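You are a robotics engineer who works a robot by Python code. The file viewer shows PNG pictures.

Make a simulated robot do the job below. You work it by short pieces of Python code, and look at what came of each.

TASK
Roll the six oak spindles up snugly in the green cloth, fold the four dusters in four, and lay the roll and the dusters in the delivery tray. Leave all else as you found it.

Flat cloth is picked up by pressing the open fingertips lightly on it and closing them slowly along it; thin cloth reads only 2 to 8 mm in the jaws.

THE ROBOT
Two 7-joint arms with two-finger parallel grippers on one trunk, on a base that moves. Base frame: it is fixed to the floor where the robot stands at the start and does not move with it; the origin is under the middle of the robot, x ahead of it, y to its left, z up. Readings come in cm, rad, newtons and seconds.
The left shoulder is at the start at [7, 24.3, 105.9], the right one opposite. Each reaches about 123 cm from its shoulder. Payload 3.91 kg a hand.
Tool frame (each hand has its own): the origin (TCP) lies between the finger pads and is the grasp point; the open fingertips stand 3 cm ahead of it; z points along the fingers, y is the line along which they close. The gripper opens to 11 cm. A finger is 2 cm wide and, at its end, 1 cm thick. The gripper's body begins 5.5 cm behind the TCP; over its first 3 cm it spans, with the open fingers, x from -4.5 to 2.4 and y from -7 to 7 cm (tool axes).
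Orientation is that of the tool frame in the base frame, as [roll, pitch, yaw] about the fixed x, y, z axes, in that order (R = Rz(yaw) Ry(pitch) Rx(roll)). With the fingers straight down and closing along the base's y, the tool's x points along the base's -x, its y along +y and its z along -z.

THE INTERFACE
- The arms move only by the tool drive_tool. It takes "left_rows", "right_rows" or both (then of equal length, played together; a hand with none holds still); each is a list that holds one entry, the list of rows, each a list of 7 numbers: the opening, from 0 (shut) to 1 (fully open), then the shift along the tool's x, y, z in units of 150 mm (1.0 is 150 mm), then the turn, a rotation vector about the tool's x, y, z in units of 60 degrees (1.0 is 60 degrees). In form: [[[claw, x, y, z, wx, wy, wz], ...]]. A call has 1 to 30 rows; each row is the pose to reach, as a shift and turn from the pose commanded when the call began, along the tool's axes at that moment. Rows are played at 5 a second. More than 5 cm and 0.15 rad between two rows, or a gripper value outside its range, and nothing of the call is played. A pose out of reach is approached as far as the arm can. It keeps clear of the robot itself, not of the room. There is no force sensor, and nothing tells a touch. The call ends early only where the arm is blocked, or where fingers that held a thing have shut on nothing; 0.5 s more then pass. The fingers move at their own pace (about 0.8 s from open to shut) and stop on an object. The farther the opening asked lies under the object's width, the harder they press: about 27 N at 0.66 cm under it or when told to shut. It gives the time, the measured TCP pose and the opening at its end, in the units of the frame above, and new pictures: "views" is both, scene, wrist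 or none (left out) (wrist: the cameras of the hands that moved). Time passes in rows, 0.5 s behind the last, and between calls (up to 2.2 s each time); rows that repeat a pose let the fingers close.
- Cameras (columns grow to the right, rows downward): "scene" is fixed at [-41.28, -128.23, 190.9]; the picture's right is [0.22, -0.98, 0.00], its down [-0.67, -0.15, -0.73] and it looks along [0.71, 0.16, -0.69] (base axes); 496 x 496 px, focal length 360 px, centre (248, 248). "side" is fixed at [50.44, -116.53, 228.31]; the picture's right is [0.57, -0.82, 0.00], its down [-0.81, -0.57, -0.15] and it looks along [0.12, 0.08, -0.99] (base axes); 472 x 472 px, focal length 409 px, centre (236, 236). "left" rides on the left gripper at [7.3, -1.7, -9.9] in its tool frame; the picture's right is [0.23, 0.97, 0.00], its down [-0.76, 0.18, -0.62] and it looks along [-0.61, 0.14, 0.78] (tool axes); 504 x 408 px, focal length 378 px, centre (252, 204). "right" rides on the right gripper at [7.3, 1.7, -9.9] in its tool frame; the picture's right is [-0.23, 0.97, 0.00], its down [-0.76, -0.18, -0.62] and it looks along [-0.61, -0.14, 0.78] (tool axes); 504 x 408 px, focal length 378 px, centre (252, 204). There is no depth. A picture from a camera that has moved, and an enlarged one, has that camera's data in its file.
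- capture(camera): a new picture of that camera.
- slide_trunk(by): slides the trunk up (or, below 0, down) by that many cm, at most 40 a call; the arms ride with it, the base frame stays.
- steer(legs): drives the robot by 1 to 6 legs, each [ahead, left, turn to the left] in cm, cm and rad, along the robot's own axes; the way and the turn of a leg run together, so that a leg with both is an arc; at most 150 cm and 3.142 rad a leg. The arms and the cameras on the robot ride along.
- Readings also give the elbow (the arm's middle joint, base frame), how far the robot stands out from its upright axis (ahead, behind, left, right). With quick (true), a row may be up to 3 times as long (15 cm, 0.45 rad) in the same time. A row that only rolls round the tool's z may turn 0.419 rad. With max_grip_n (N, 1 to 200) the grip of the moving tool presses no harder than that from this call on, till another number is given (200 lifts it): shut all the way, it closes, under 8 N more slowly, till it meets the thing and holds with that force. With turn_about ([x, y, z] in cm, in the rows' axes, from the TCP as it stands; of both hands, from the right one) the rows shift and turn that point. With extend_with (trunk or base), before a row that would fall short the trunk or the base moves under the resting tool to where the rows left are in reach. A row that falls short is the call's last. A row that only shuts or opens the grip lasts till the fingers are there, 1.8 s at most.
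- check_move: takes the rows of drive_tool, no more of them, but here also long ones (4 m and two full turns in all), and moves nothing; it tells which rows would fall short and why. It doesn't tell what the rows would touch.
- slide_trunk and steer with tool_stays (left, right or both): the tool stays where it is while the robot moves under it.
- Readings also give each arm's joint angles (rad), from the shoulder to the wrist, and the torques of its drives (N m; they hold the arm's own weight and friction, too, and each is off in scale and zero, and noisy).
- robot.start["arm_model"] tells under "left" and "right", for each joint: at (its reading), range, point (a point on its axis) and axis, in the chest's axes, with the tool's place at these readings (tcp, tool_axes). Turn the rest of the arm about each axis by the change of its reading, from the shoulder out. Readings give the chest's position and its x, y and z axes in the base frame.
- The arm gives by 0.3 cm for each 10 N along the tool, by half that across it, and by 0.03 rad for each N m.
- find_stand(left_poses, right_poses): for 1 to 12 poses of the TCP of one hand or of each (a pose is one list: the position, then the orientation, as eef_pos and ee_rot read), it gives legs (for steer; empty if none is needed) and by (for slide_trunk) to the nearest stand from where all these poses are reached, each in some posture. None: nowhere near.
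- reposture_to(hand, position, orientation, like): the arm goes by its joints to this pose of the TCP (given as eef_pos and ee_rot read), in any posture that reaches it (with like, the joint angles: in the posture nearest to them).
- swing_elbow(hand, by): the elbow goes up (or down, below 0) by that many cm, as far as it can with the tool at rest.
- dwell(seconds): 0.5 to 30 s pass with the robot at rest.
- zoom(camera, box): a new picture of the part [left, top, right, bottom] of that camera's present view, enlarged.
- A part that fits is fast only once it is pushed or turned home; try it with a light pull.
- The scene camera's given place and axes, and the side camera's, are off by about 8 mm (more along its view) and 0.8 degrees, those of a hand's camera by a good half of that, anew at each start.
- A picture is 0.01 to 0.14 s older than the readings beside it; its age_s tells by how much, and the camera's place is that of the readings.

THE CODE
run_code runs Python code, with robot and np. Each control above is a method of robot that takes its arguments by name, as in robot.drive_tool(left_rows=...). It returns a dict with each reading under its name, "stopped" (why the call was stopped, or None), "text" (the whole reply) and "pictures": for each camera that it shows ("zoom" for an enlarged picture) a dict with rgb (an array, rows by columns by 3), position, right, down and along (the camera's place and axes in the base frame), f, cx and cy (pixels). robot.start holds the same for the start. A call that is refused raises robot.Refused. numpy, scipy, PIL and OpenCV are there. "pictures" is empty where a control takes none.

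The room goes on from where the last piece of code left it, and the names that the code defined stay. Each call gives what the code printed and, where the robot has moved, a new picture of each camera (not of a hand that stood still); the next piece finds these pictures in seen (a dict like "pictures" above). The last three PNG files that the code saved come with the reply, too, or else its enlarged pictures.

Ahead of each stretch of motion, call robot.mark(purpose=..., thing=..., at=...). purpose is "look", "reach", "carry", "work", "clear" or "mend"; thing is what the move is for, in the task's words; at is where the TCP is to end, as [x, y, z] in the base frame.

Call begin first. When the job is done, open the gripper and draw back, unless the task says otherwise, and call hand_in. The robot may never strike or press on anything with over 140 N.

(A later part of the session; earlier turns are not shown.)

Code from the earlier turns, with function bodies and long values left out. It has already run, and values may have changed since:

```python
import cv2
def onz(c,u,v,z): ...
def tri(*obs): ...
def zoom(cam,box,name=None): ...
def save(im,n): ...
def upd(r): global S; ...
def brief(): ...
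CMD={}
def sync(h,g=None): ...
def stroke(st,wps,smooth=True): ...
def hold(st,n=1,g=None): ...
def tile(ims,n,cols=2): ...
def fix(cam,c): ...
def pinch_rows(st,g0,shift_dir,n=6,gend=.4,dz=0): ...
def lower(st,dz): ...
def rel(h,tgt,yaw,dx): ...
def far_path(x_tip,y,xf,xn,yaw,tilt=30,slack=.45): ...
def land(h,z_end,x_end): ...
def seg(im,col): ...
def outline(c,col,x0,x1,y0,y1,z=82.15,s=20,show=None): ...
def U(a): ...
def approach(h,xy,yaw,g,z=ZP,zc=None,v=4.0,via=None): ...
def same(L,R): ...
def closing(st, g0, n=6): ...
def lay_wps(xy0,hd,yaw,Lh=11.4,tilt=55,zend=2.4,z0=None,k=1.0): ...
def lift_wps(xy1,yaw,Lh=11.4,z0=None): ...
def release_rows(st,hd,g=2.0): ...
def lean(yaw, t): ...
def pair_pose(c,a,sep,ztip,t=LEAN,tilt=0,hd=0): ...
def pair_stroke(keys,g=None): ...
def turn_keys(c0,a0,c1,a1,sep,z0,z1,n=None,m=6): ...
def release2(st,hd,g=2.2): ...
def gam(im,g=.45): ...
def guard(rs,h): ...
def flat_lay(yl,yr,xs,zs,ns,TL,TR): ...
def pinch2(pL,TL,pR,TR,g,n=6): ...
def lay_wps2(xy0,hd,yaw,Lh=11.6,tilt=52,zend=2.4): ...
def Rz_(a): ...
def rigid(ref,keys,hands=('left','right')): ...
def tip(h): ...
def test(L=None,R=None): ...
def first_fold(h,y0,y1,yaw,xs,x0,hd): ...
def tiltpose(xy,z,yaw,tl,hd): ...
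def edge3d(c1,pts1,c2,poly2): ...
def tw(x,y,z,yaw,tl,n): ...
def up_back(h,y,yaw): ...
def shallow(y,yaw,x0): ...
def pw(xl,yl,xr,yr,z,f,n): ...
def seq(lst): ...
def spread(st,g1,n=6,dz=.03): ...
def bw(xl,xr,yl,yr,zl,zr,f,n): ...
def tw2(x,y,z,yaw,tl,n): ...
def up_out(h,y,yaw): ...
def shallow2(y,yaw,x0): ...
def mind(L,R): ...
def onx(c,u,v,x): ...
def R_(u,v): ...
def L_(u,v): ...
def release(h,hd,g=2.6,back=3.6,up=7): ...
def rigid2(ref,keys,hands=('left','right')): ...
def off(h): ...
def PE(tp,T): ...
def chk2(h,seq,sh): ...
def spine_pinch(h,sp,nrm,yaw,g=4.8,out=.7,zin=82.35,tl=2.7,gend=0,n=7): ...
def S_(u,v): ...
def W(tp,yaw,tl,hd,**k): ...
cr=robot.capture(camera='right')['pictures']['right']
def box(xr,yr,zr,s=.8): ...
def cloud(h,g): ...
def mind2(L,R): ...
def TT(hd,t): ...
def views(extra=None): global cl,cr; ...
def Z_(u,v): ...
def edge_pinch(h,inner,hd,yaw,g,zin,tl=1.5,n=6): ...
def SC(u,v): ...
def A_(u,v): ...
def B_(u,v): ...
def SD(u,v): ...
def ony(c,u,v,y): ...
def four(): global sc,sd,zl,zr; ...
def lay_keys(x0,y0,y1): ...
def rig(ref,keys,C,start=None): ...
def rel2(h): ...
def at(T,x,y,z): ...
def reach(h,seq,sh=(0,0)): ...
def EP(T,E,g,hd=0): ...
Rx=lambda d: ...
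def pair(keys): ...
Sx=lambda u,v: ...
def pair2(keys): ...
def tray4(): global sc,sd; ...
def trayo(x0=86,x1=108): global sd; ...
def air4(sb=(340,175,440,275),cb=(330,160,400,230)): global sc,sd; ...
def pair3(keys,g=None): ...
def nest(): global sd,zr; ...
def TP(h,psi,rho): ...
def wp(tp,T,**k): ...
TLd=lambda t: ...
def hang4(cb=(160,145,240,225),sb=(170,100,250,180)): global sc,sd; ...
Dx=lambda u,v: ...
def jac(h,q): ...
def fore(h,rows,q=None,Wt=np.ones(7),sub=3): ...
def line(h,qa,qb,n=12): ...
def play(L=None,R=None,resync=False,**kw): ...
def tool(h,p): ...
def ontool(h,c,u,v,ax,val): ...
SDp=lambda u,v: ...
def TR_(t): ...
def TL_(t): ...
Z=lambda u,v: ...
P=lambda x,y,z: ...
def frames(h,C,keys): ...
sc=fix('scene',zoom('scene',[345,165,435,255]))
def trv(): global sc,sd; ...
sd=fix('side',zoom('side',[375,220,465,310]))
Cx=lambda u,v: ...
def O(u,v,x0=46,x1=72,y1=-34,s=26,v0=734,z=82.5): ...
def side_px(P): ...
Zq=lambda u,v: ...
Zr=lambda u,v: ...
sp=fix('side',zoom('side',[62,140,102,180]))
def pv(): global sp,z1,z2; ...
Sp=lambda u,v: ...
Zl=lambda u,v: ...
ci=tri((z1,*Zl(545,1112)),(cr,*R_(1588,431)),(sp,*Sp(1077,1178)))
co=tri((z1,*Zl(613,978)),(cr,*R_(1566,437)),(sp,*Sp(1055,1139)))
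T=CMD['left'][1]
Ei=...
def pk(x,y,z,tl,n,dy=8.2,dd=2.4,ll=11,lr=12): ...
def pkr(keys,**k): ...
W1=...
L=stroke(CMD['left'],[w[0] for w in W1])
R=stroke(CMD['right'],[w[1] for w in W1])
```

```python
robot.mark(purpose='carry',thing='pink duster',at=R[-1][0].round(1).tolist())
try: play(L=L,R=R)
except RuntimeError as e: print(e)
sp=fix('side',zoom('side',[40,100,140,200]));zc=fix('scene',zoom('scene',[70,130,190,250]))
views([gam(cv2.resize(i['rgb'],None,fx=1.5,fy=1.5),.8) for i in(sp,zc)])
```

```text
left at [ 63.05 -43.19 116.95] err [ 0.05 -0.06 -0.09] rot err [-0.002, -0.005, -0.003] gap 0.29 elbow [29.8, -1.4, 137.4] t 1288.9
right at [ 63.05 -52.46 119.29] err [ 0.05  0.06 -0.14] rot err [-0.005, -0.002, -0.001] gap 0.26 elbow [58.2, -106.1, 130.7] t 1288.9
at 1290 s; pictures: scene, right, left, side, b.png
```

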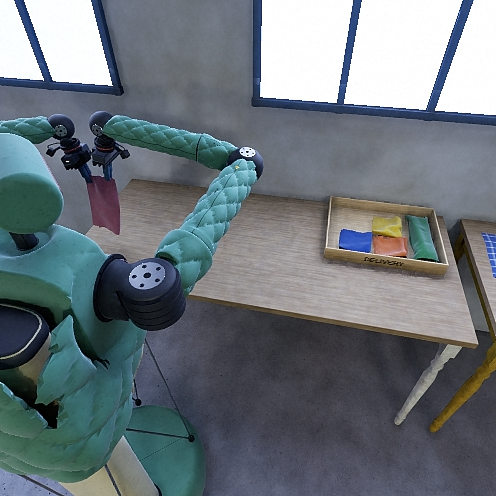

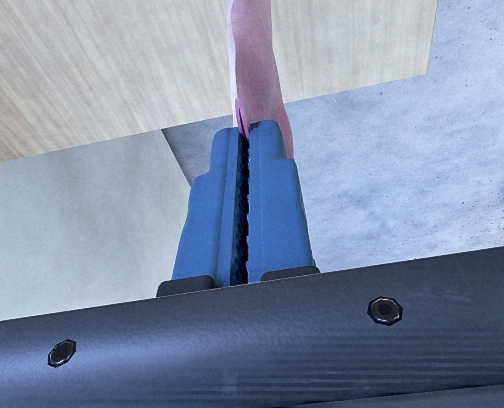

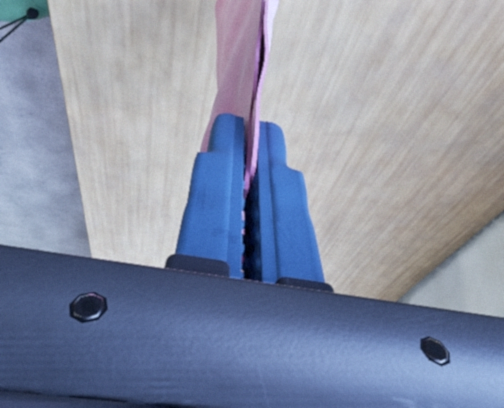

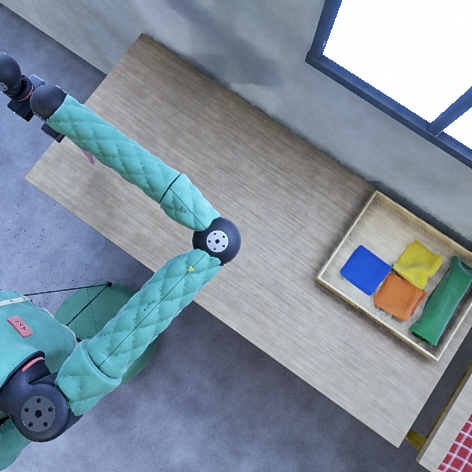

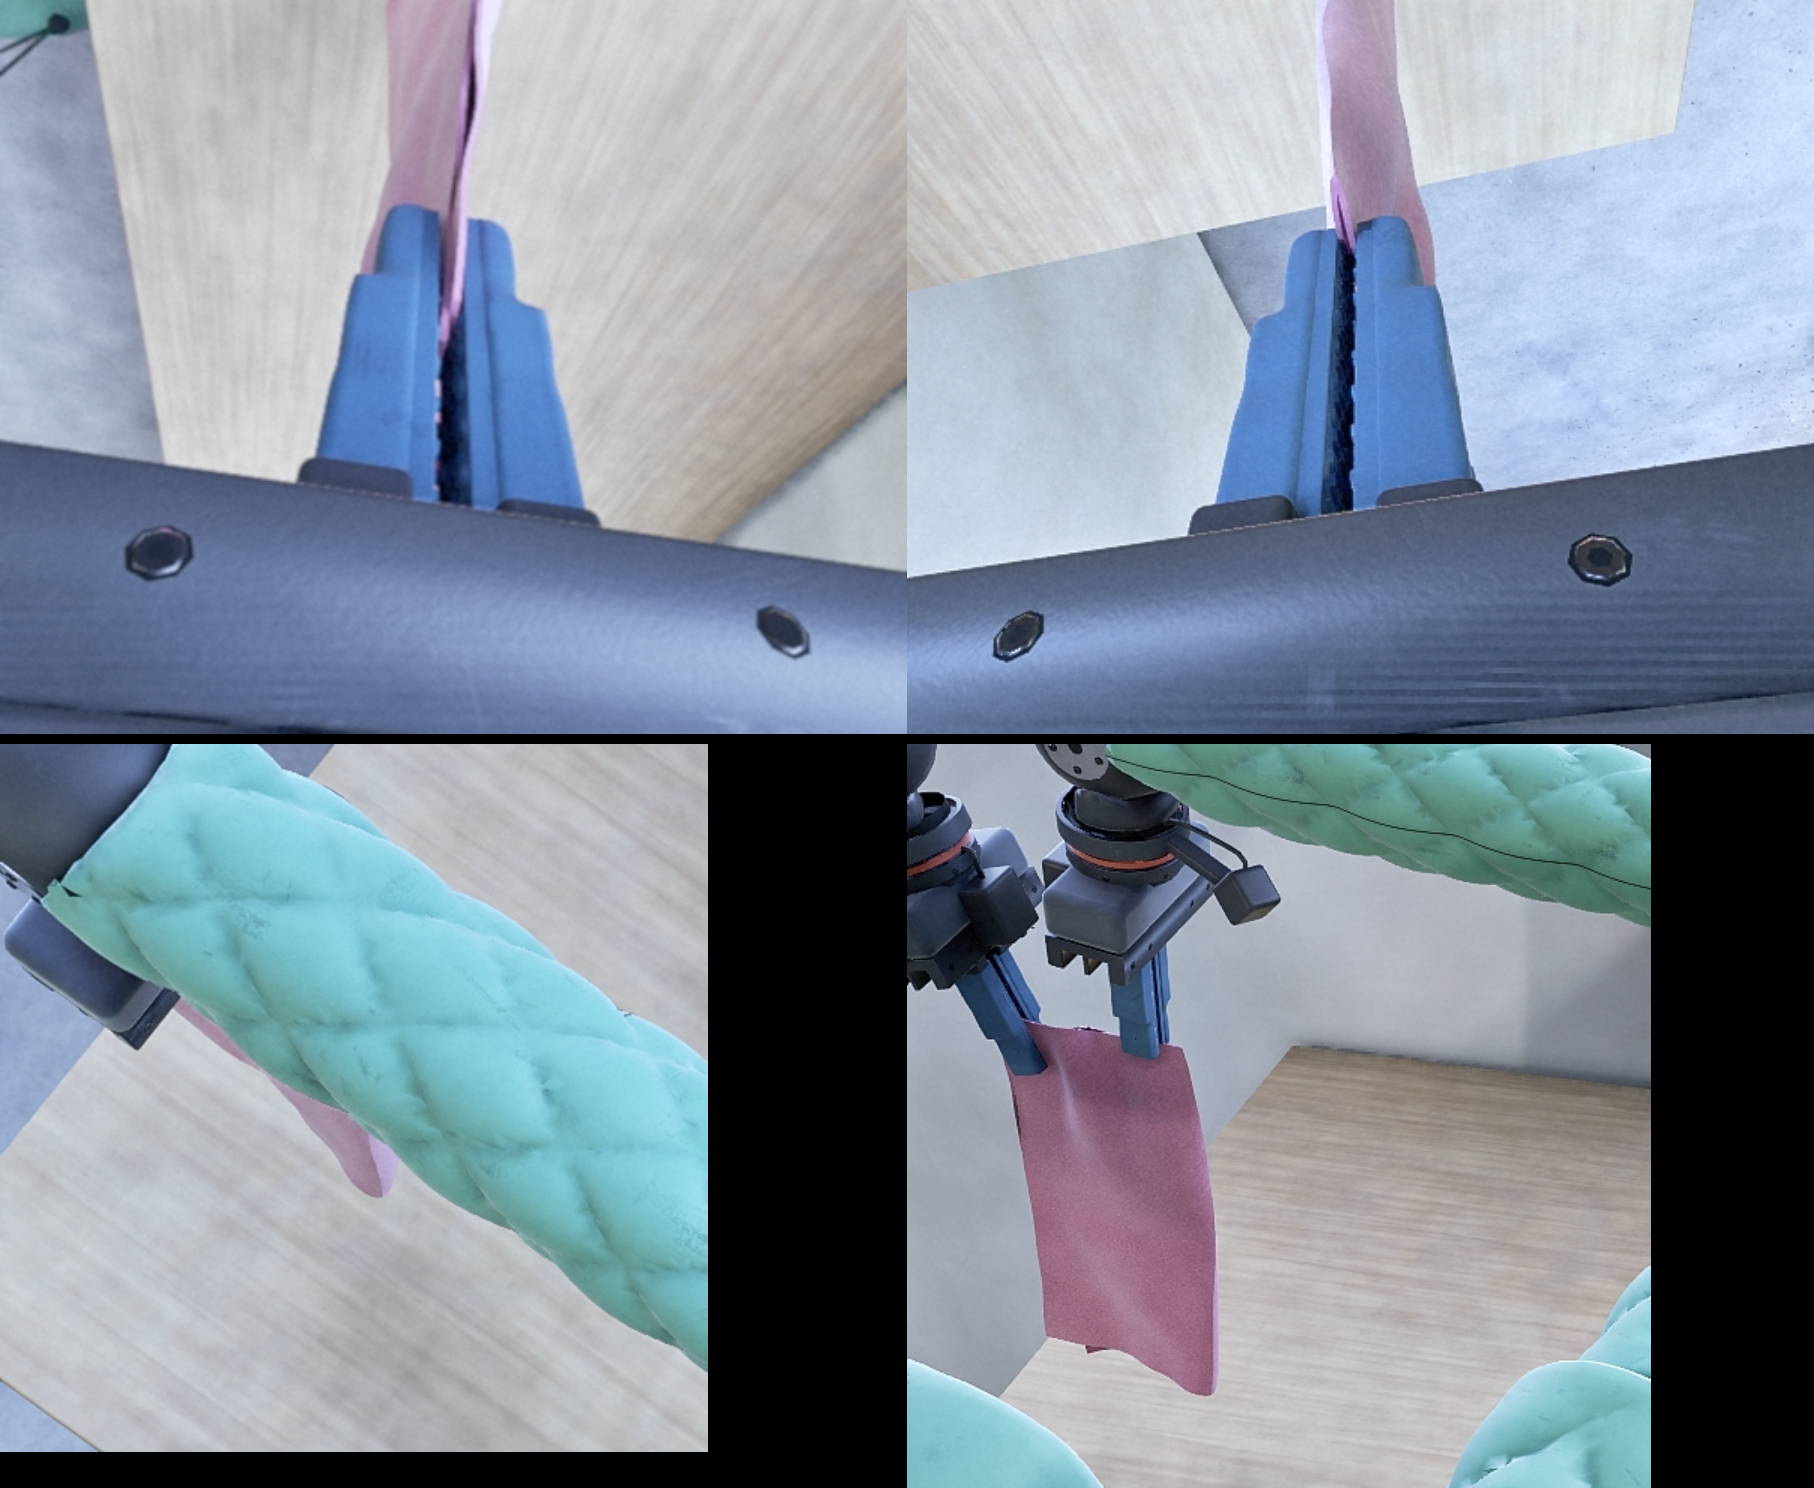

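```python
zA=fix('scene',zoom('scene',[80,205,130,245]));save(gam(cv2.resize(zA['rgb'],None,fx=2,fy=2),.8),'a.png');tipA=tip('right').copy()
robot.mark(purpose='carry',thing='pink duster',at=[74.5,-101,119.4])
r=upd(robot.steer(legs=[[10.4,-48.5,0]]))
sync('left');sync('right');brief();print(tip('left'),tip('right'))
```

```text
t 1293.9 stopped None base [8.58, -120.42, 0.018]
  left [74.14, -91.22, 116.94] [3.136, 0.194, 1.567] gap 0.29 elbow [40.9, -49.4, 137.4] q [1.979, 1.086, -1.871, 2.087, 1.866, -1.372, -0.632]
  right [74.13, -100.53, 119.28] [-3.14, 0.206, -1.569] gap 0.26 elbow [69.3, -154.1, 130.6] q [1.627, 0.264, -1.414, 1.81, 1.651, -1.517, 0.002]
[ 74.15 -91.8  114.  ] [ 74.13 -99.92 116.34]
at 1294 s; pictures: scene, right, left, side, a.png
```

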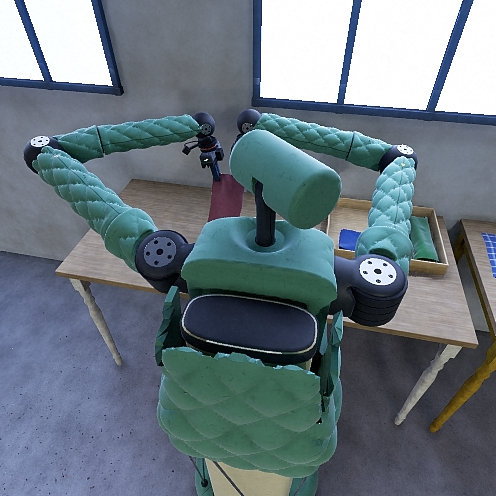

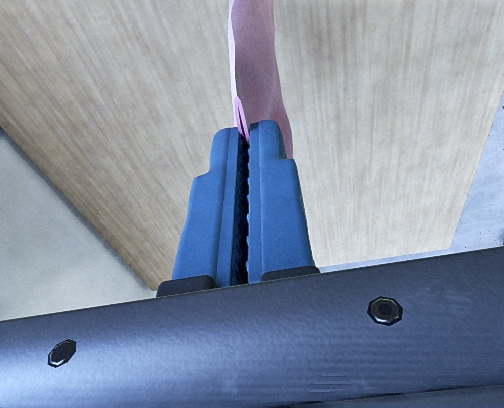

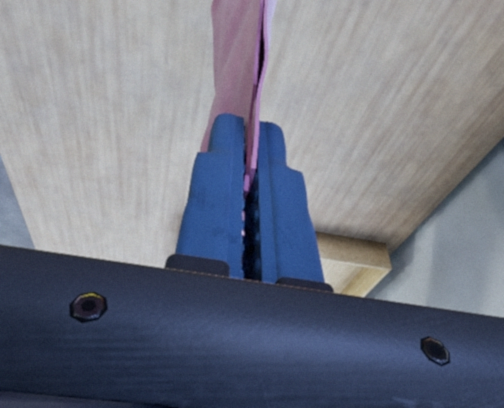

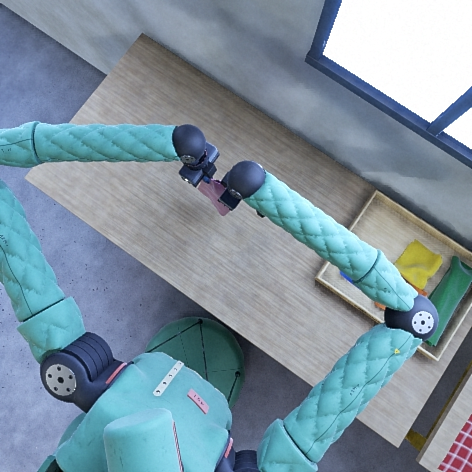

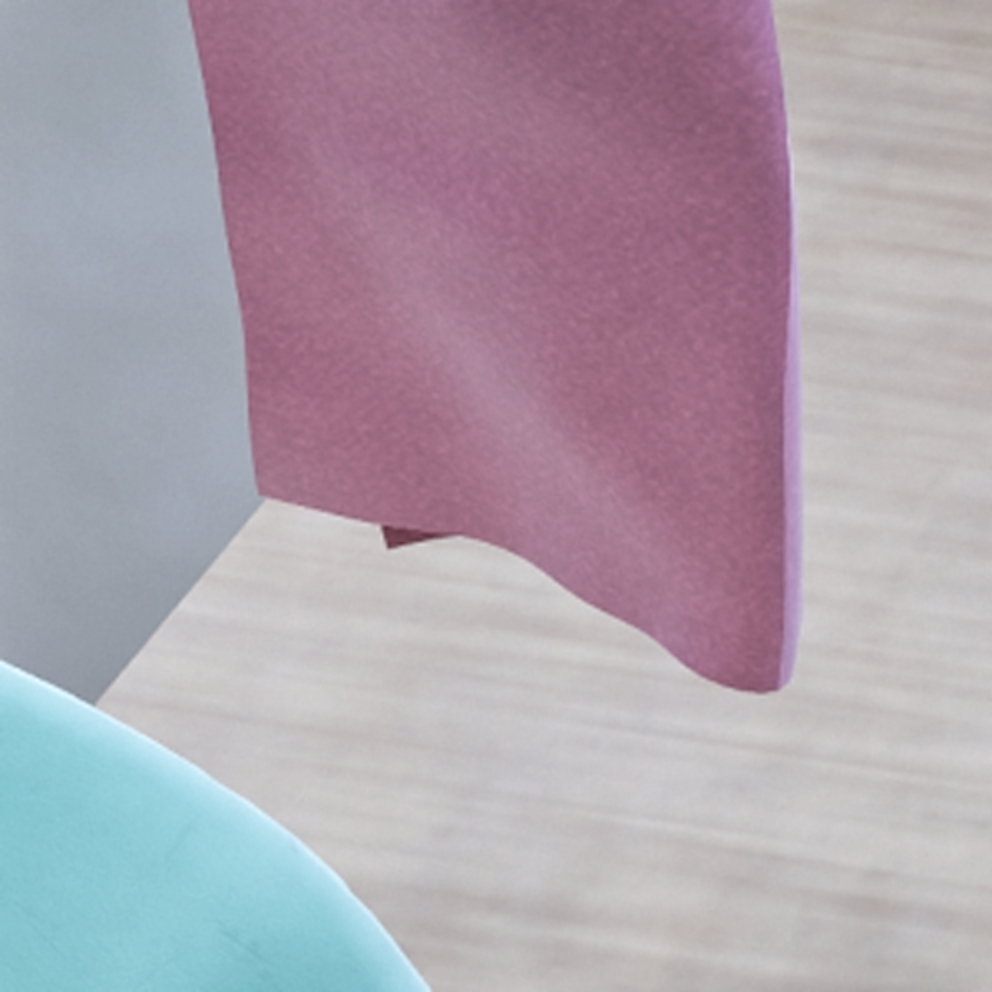

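```python
import inspect
brief()
```

```text
t 1293.9 stopped None base [8.58, -120.42, 0.018]
  left [74.14, -91.22, 116.94] [3.136, 0.194, 1.567] gap 0.29 elbow [40.9, -49.4, 137.4] q [1.979, 1.086, -1.871, 2.087, 1.866, -1.372, -0.632]
  right [74.13, -100.53, 119.28] [-3.14, 0.206, -1.569] gap 0.26 elbow [69.3, -154.1, 130.6] q [1.627, 0.264, -1.414, 1.81, 1.651, -1.517, 0.002]
at 1294 s; pictures: none, as the robot has not moved
```

```python
trv()
sA=robot.capture(camera='scene')['pictures']['scene'];sB=robot.capture(camera='side')['pictures']['side']
tile([cv2.resize(sA['rgb'],(900,900)),cv2.resize(sB['rgb'],(900,900))],'a.png')
print(tip('left'),tip('right'))
```

```text
[ 74.15 -91.8  114.  ] [ 74.13 -99.92 116.34]
at 1294 s; pictures: b.png, a.png
```

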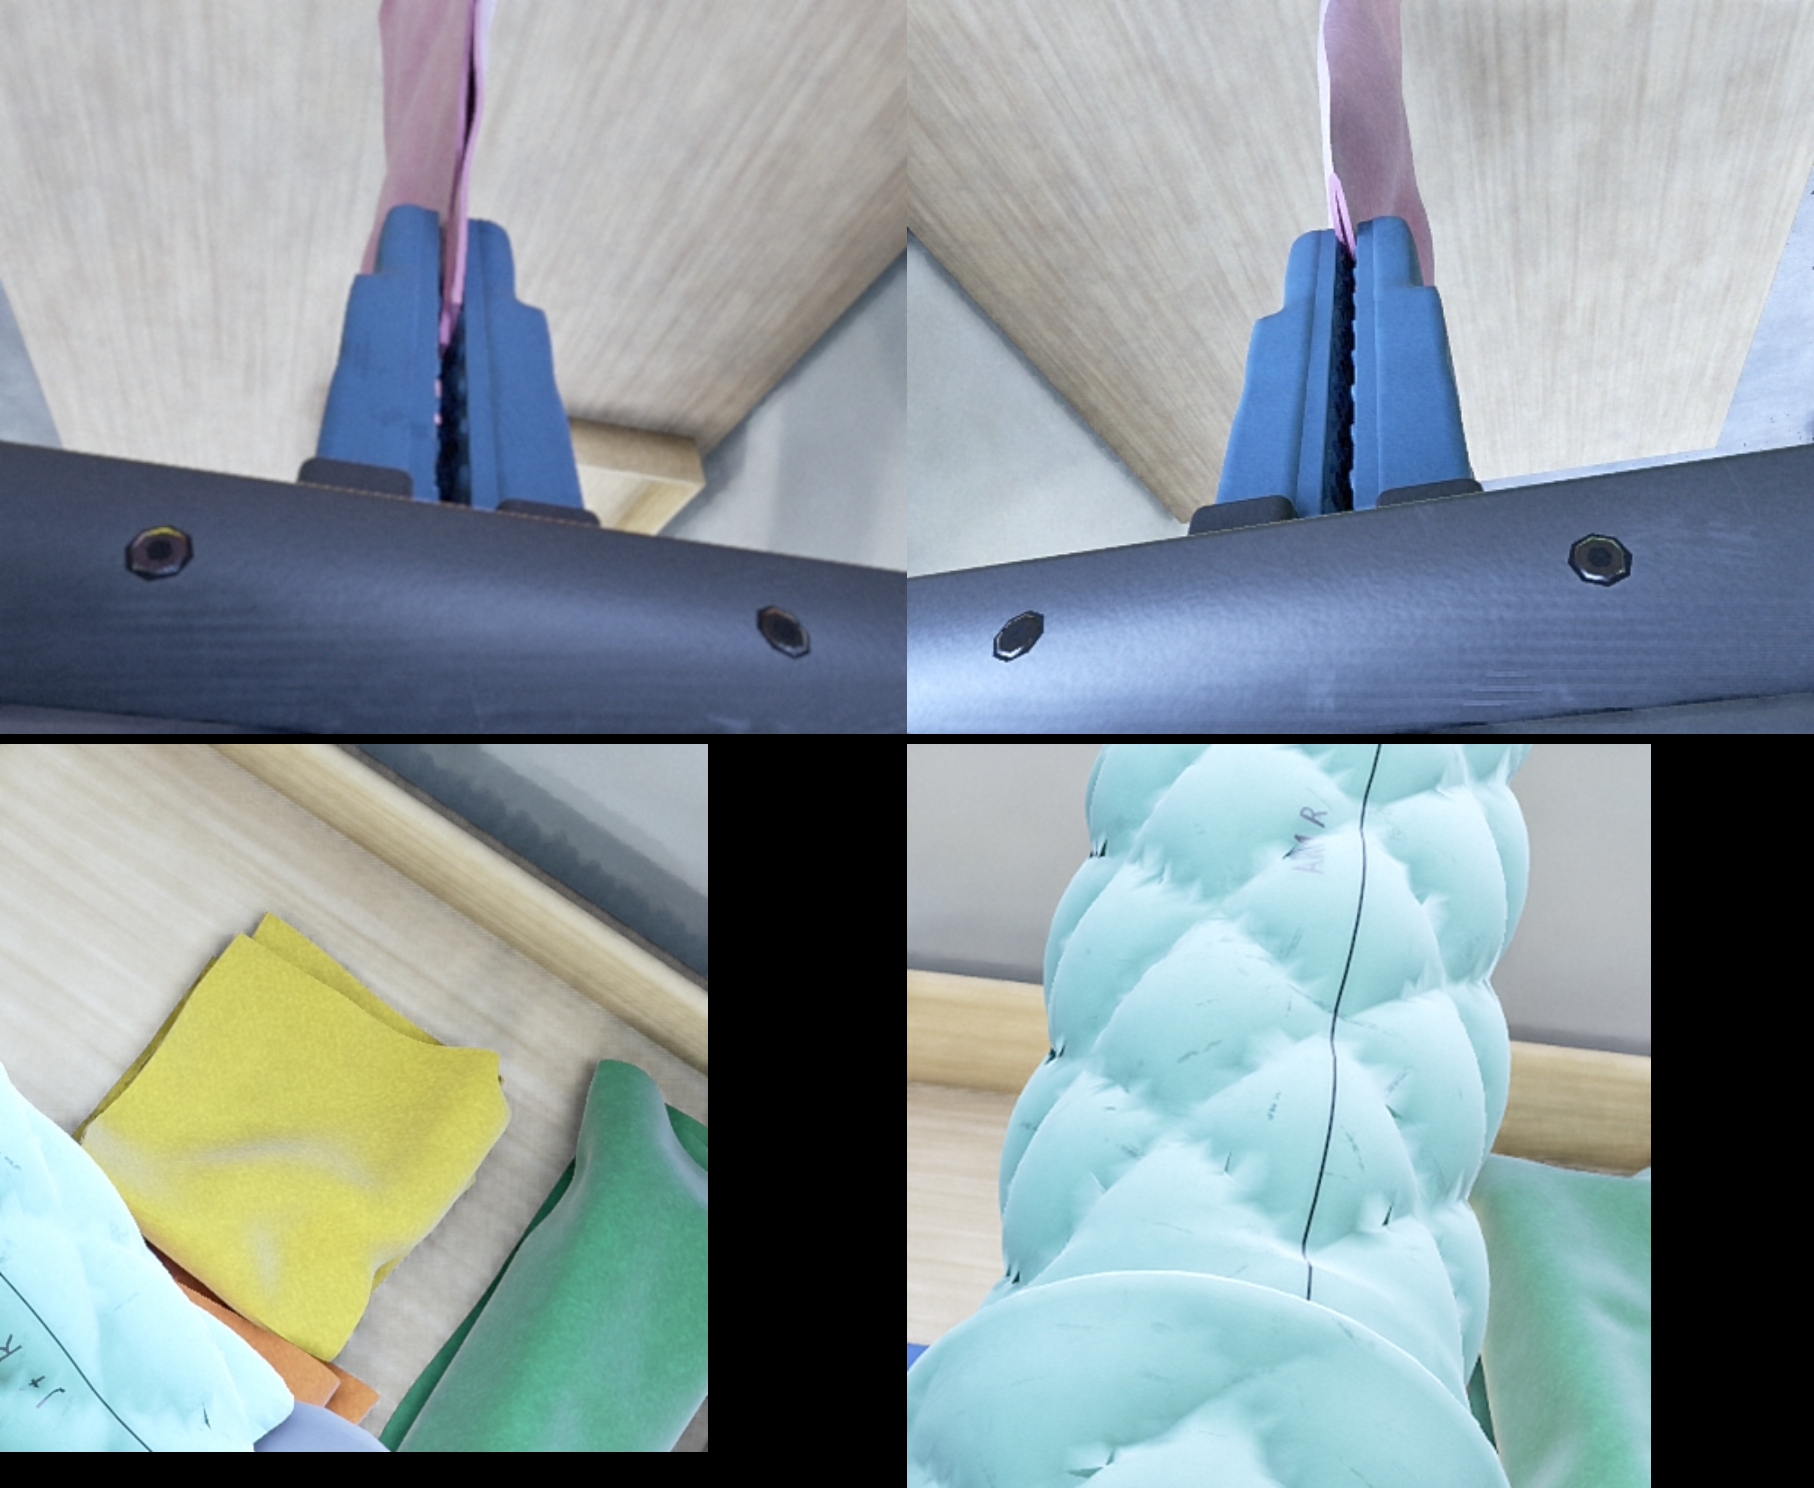

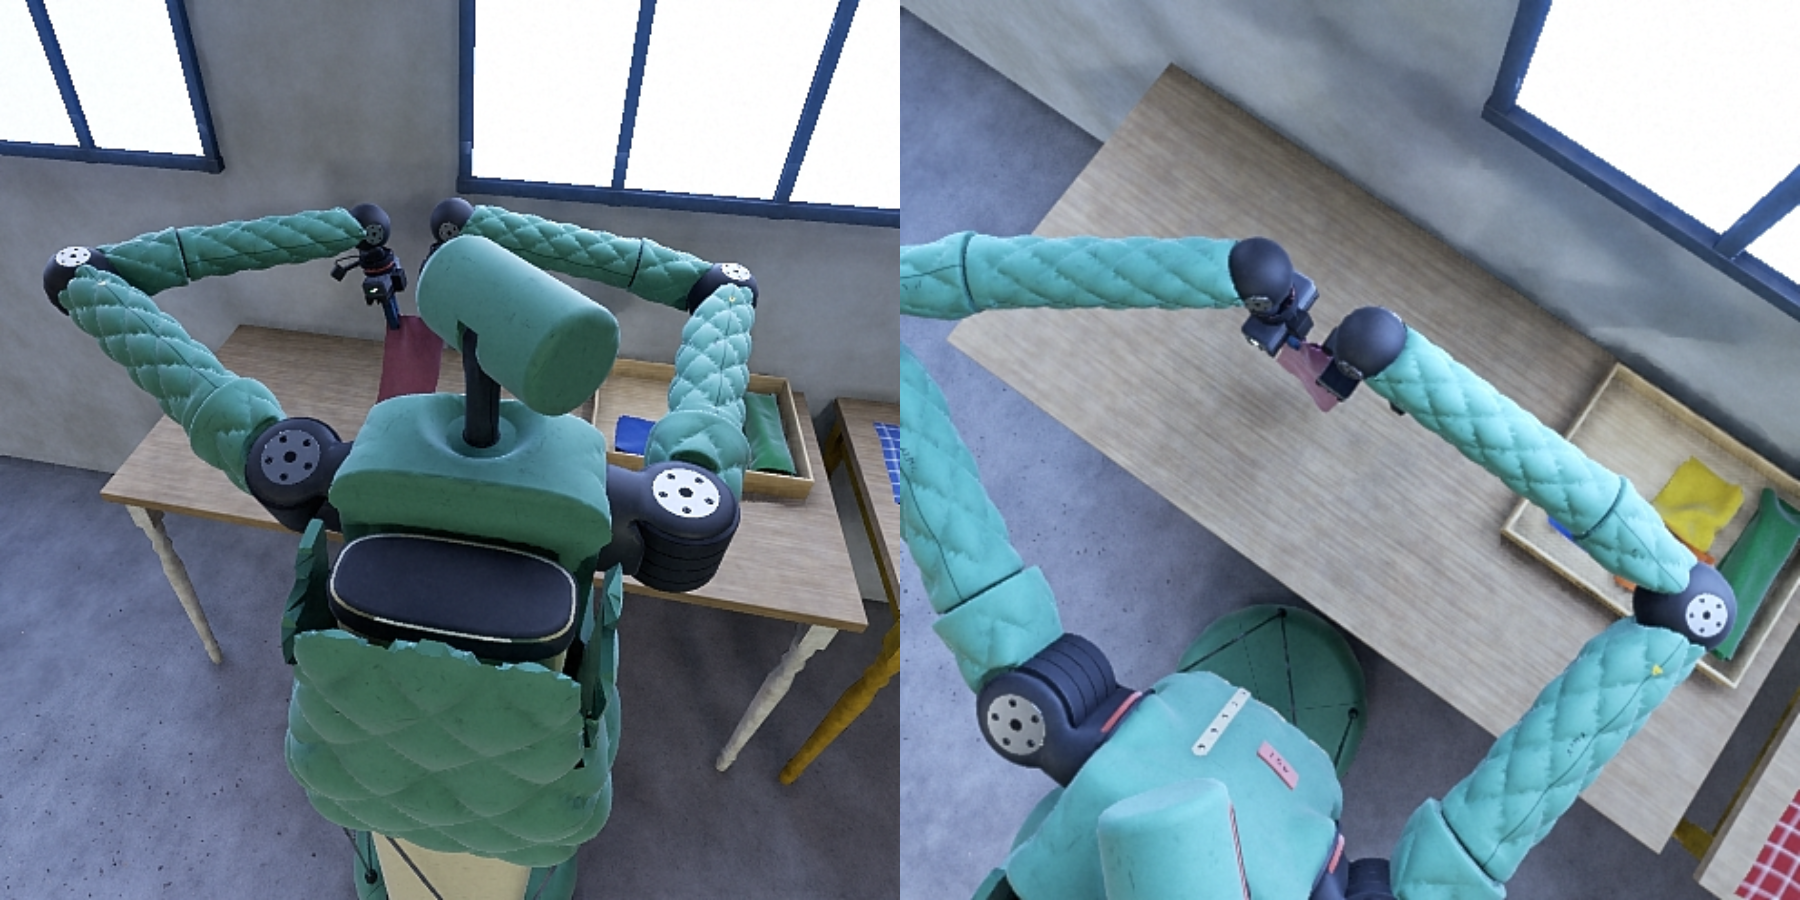

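```python
L,R=pkr([(77,-106,116.6,0,3),(90,-142,116.6,0,11),(92.6,-151,116.2,0,4),(92.8,-152,113.5,0,4)])
print(mind2(L,R));test(L,R)
for h,r in(('left',L),('right',R)):
    o=fore(h,r);print(h,min(x[1][2] for x in o),min(abs(x[0][5]) for x in o),o[-1][1].round(1),o[-1][0].round(2))
```

```text
(1.96, 0, [-5.5, 3.5, -9.9], [-5.5, -3.5, -7.5])
left 24 rows; max step 3.48 0.002
right 24 rows; max step 3.48 0.001
every row is in reach
left 137.12877459942115 1.266486694050383 [ 68.6 -96.1 137.8] [ 1.79  0.03 -1.8   1.23  1.93 -1.28 -0.45]
right 126.69933429522347 1.5124865757478556 [  52.1 -184.5  126.7] [ 1.53  0.94 -1.36  1.6   1.72 -1.61 -0.88]
at 1294 s; pictures: scene, side
```

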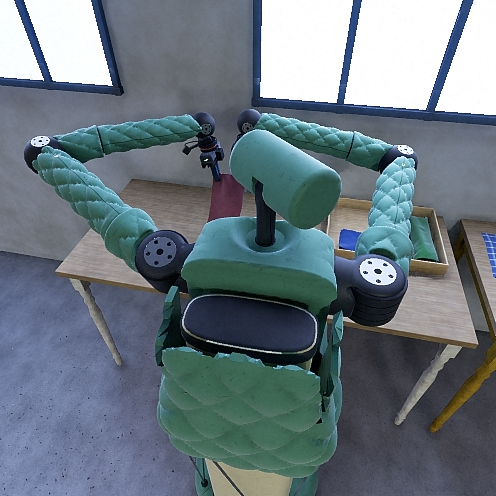

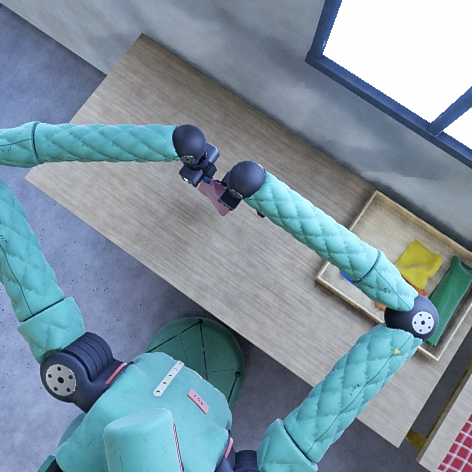

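```python
robot.mark(purpose='carry',thing='pink duster',at=[92.8,-152.6,116.4])
play(L=L,R=R);brief()
def trA():
    global sd,sc
    sd=fix('side',zoom('side',[350,190,440,280]));sc=fix('scene',zoom('scene',[320,140,425,245]))
    views([gam(cv2.resize(i['rgb'],None,fx=1.5,fy=1.5),.7) for i in (sd,sc)])
trA()
```

```text
left at [  92.85 -143.2   113.97] err [ 0.05  0.03 -0.07] rot err [-0.0, -0.002, -0.001] gap 0.29 elbow [68.1, -95.0, 138.9] t 1300.4
right at [  92.73 -152.56  116.52] err [-0.07  0.06  0.09] rot err [-0.003, -0.002, 0.001] gap 0.23 elbow [51.8, -185.3, 126.7] t 1300.4
t 1300.4 stopped None base [8.58, -120.41, 0.018]
  left [92.85, -143.2, 113.97] [3.14, 0.192, 1.569] gap 0.29 elbow [68.1, -95.0, 138.9] q [1.805, 0.066, -1.792, 1.286, 1.925, -1.262, -0.431]
  right [92.73, -152.56, 116.52] [-3.14, 0.206, -1.569] gap 0.23 elbow [51.8, -185.3, 126.7] q [1.534, 0.937, -1.347, 1.639, 1.705, -1.621, -0.84]
at 1301 s; pictures: scene, right, left, side, b.png
```

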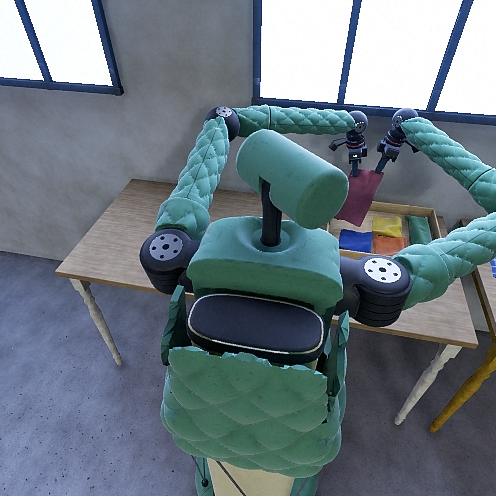

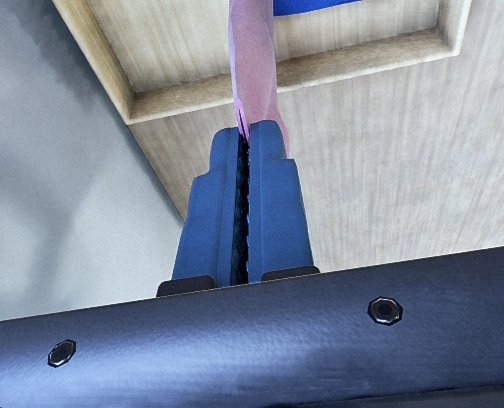

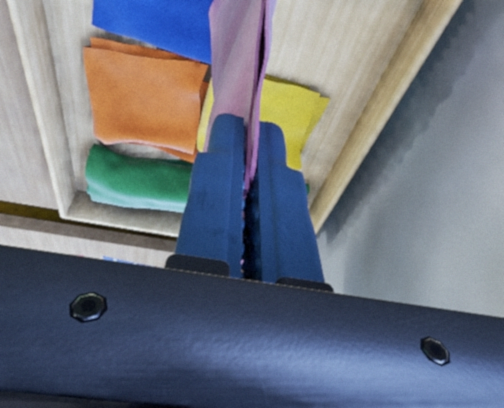

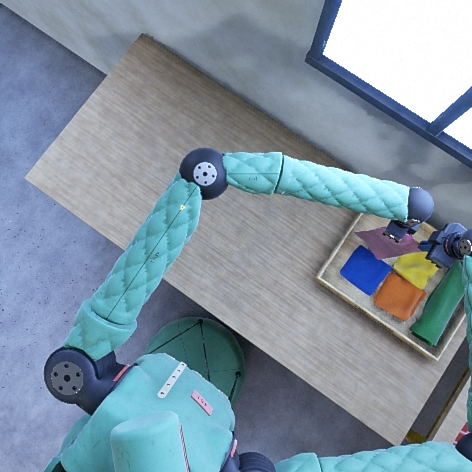

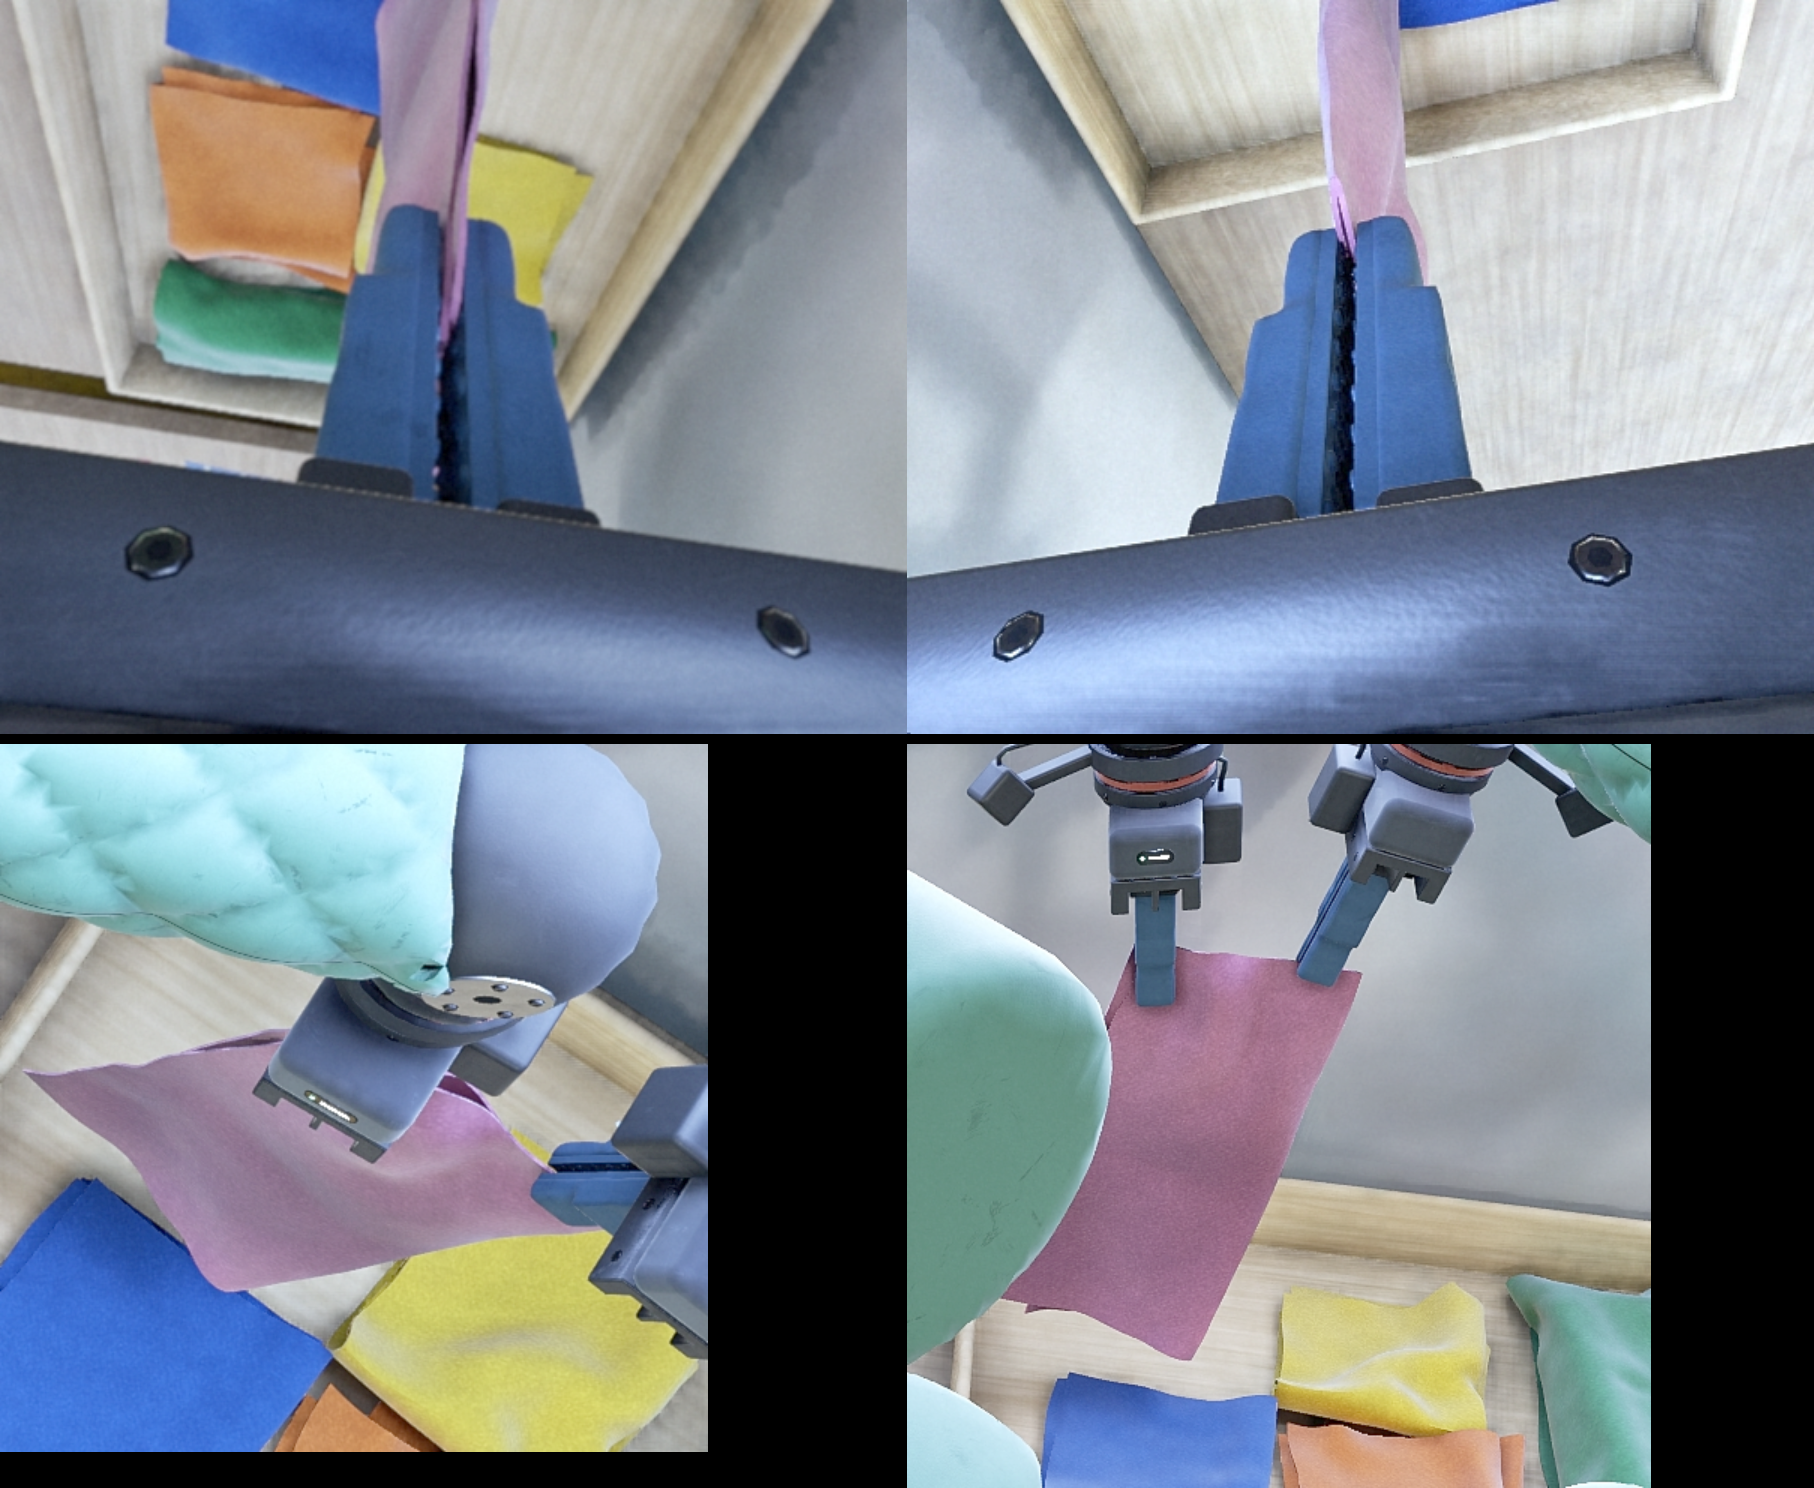

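```python
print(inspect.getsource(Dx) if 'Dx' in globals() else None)
def d_(u,v): return (sd,u/1.5,(v-744)/1.5)
def s_(u,v): return (sc,(u-907)/1.5,(v-744)/1.5)
print('crease bottom',tri(d_(228,1291),s_(1192,1359)))
for z in (86,87,88,89): print(z,'inner corner',onz(*d_(24,1071),z).round(1),'outer corner',onz(*s_(1027,1312),z).round(1))
print('top crease',onx(*s_(1361,972),92.8).round(1))
z1=fix('scene',zoom('scene',[325,195,375,235]));z2=fix('side',zoom('side',[350,215,400,265]))
tile([gam(cv2.resize(i['rgb'],None,fx=1.8,fy=1.8),.7) for i in (z1,z2)],'b.png')
```

```text
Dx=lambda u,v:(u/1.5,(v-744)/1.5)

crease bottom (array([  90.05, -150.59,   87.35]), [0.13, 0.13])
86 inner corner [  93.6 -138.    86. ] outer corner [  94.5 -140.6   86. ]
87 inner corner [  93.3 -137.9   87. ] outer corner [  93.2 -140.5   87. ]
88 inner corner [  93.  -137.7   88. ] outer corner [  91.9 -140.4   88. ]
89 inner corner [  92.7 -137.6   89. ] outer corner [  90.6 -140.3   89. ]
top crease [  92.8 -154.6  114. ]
at 1301 s; pictures: b.png
```

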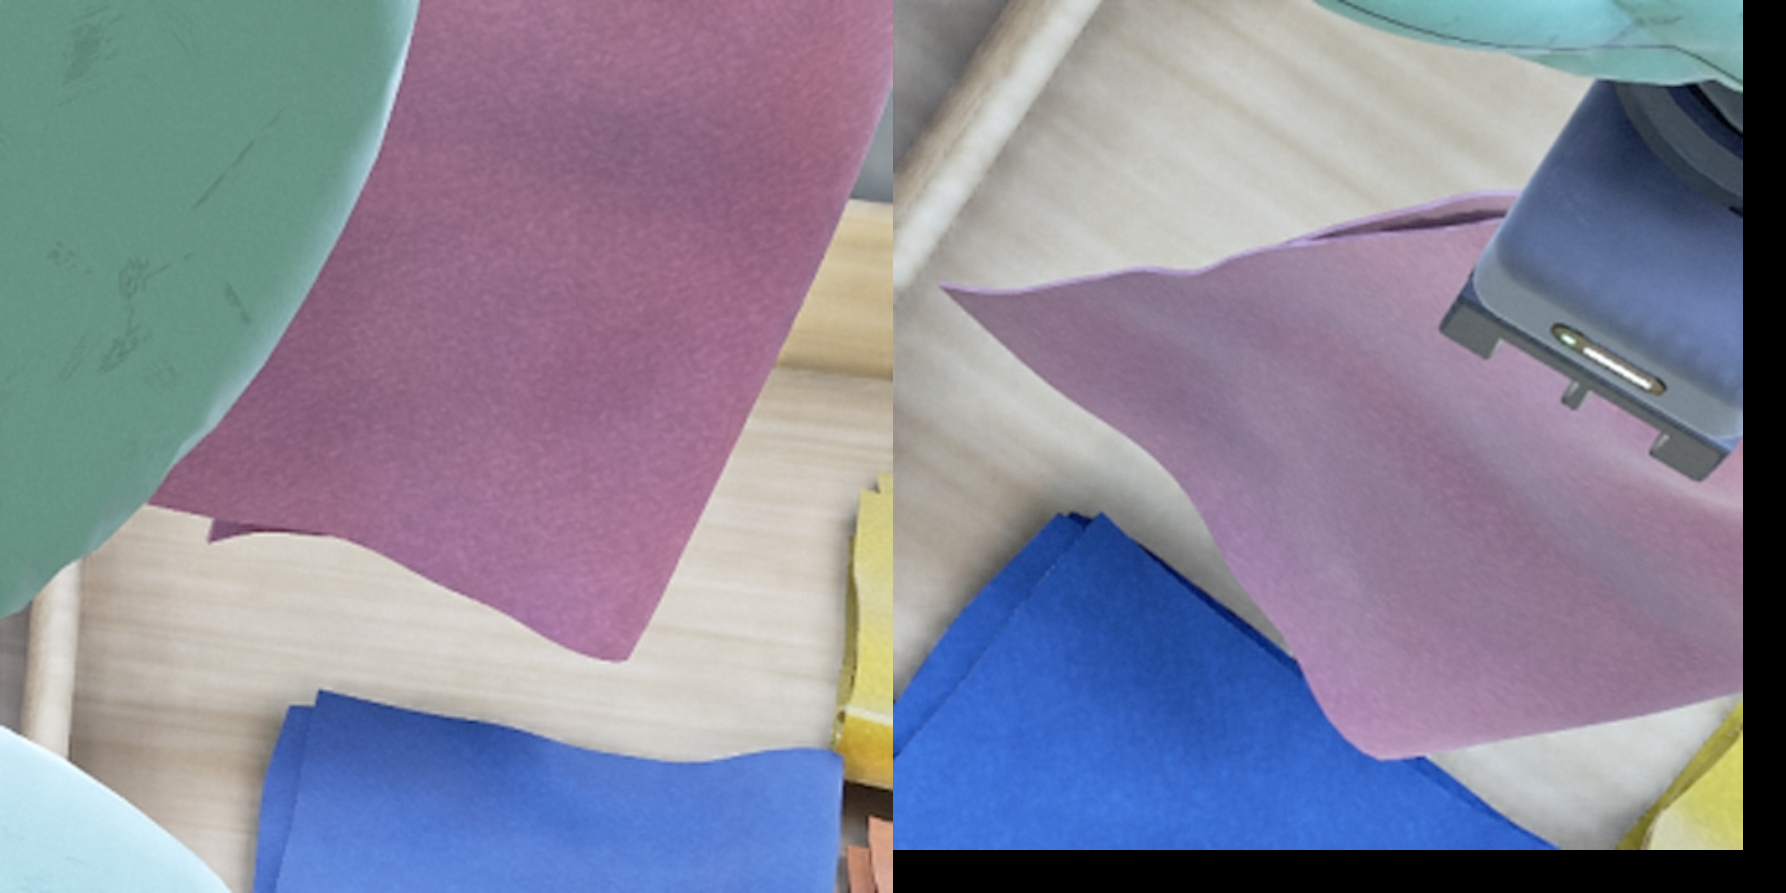

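```python
for uv in [(1361,972),(1345,970),(1298,961),(1240,957),(1178,947),(1135,950),(1108,1020)]:
    print(uv,onx(*s_(*uv),92.8).round(1))
print('left tip',onx(*s_(1156,1005),91.7).round(1),tip('left'),'right tip',onx(*s_(1316,982),91.7).round(1),tip('right'))
for uv in [(1320,1075),(1285,1160),(1250,1240),(1192,1359)]: print('crease',onx(*s_(*uv),92.8).round(1),onx(*s_(*uv),90.5).round(1))
print(tipA, zA['rgb'].shape, zA['position'])
z3=fix('scene',zoom('scene',[340,160,392,200]))
tile([gam(cv2.resize(i['rgb'],None,fx=1.8,fy=1.8),.7) for i in (zA,z3)],'b.png')
```

```text
(1361, 972) [  92.8 -154.6  114. ]
(1345, 970) [  92.8 -153.7  114. ]
(1298, 961) [  92.8 -151.1  114.3]
(1240, 957) [  92.8 -148.   114.2]
(1178, 947) [  92.8 -144.5  114.4]
(1135, 950) [  92.8 -142.2  113.9]
(1108, 1020) [  92.8 -141.6  109.2]
left tip [  91.7 -143.9  111.2] [  92.8 -143.8  111.1] right tip [  91.7 -152.2  113.7] [  92.8 -152.   113.5]
crease [  92.8 -154.   107.1] [  90.5 -153.6  108.5]
crease [  92.8 -153.4  101. ] [  90.5 -153.   102.6]
crease [  92.8 -152.7   95. ] [  90.5 -152.3   96.6]
crease [  92.8 -151.2   85.2] [  90.5 -150.8   87. ]
[ 63.  -51.9 116.5] (496, 496, 3) [ -40.68 -128.34  190.37]
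at 1301 s; pictures: b.png
```

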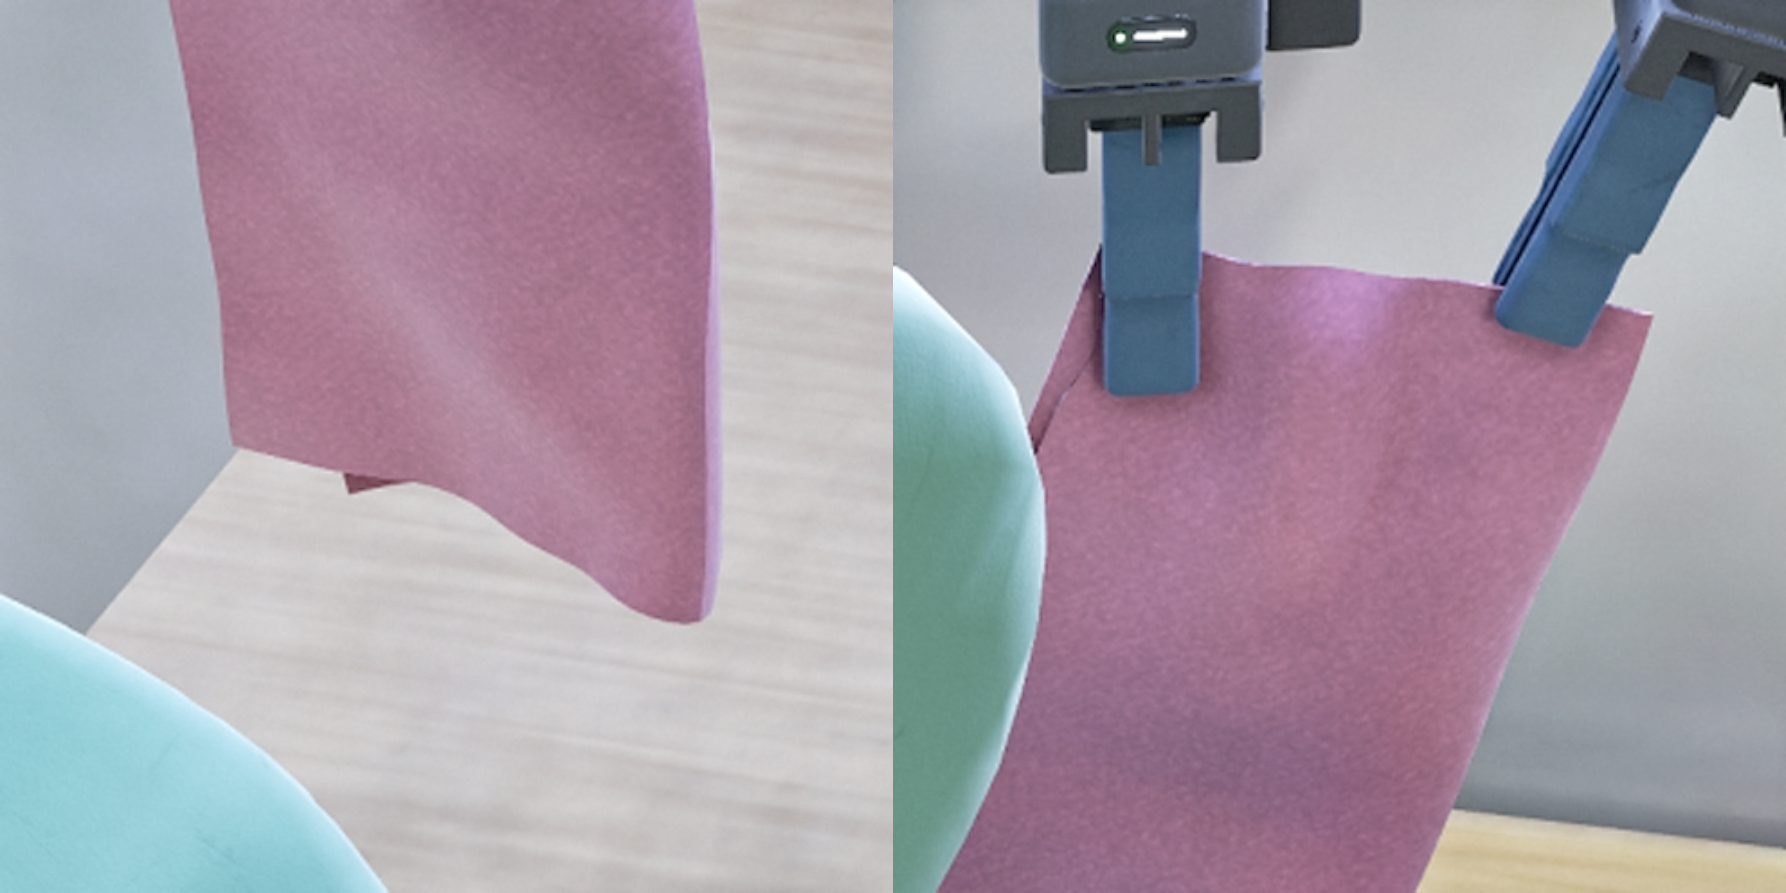

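```python
zs=dict(zA);zs['position']=np.array(zA['position'])+tip('right')-tipA
print('inner',tri((zs,232/1.8,444/1.8),d_(24,1071)))
print('outer',tri((zs,350/1.8,493/1.8),s_(1027,1312)))
print('crease',tri((zs,705/1.8,621/1.8),s_(1192,1359)),tri((zs,705/1.8,621/1.8),d_(228,1291)))
```

```text
inner (array([  92.56, -137.49,   88.74]), [0.21, 0.21])
outer (array([  92.12, -140.39,   87.86]), [0.01, 0.01])
crease (array([  89.92, -150.7 ,   87.49]), [0.0, 0.0]) (array([  90.11, -150.5 ,   87.25]), [0.04, 0.04])
at 1301 s; pictures: none, as the robot has not moved
```

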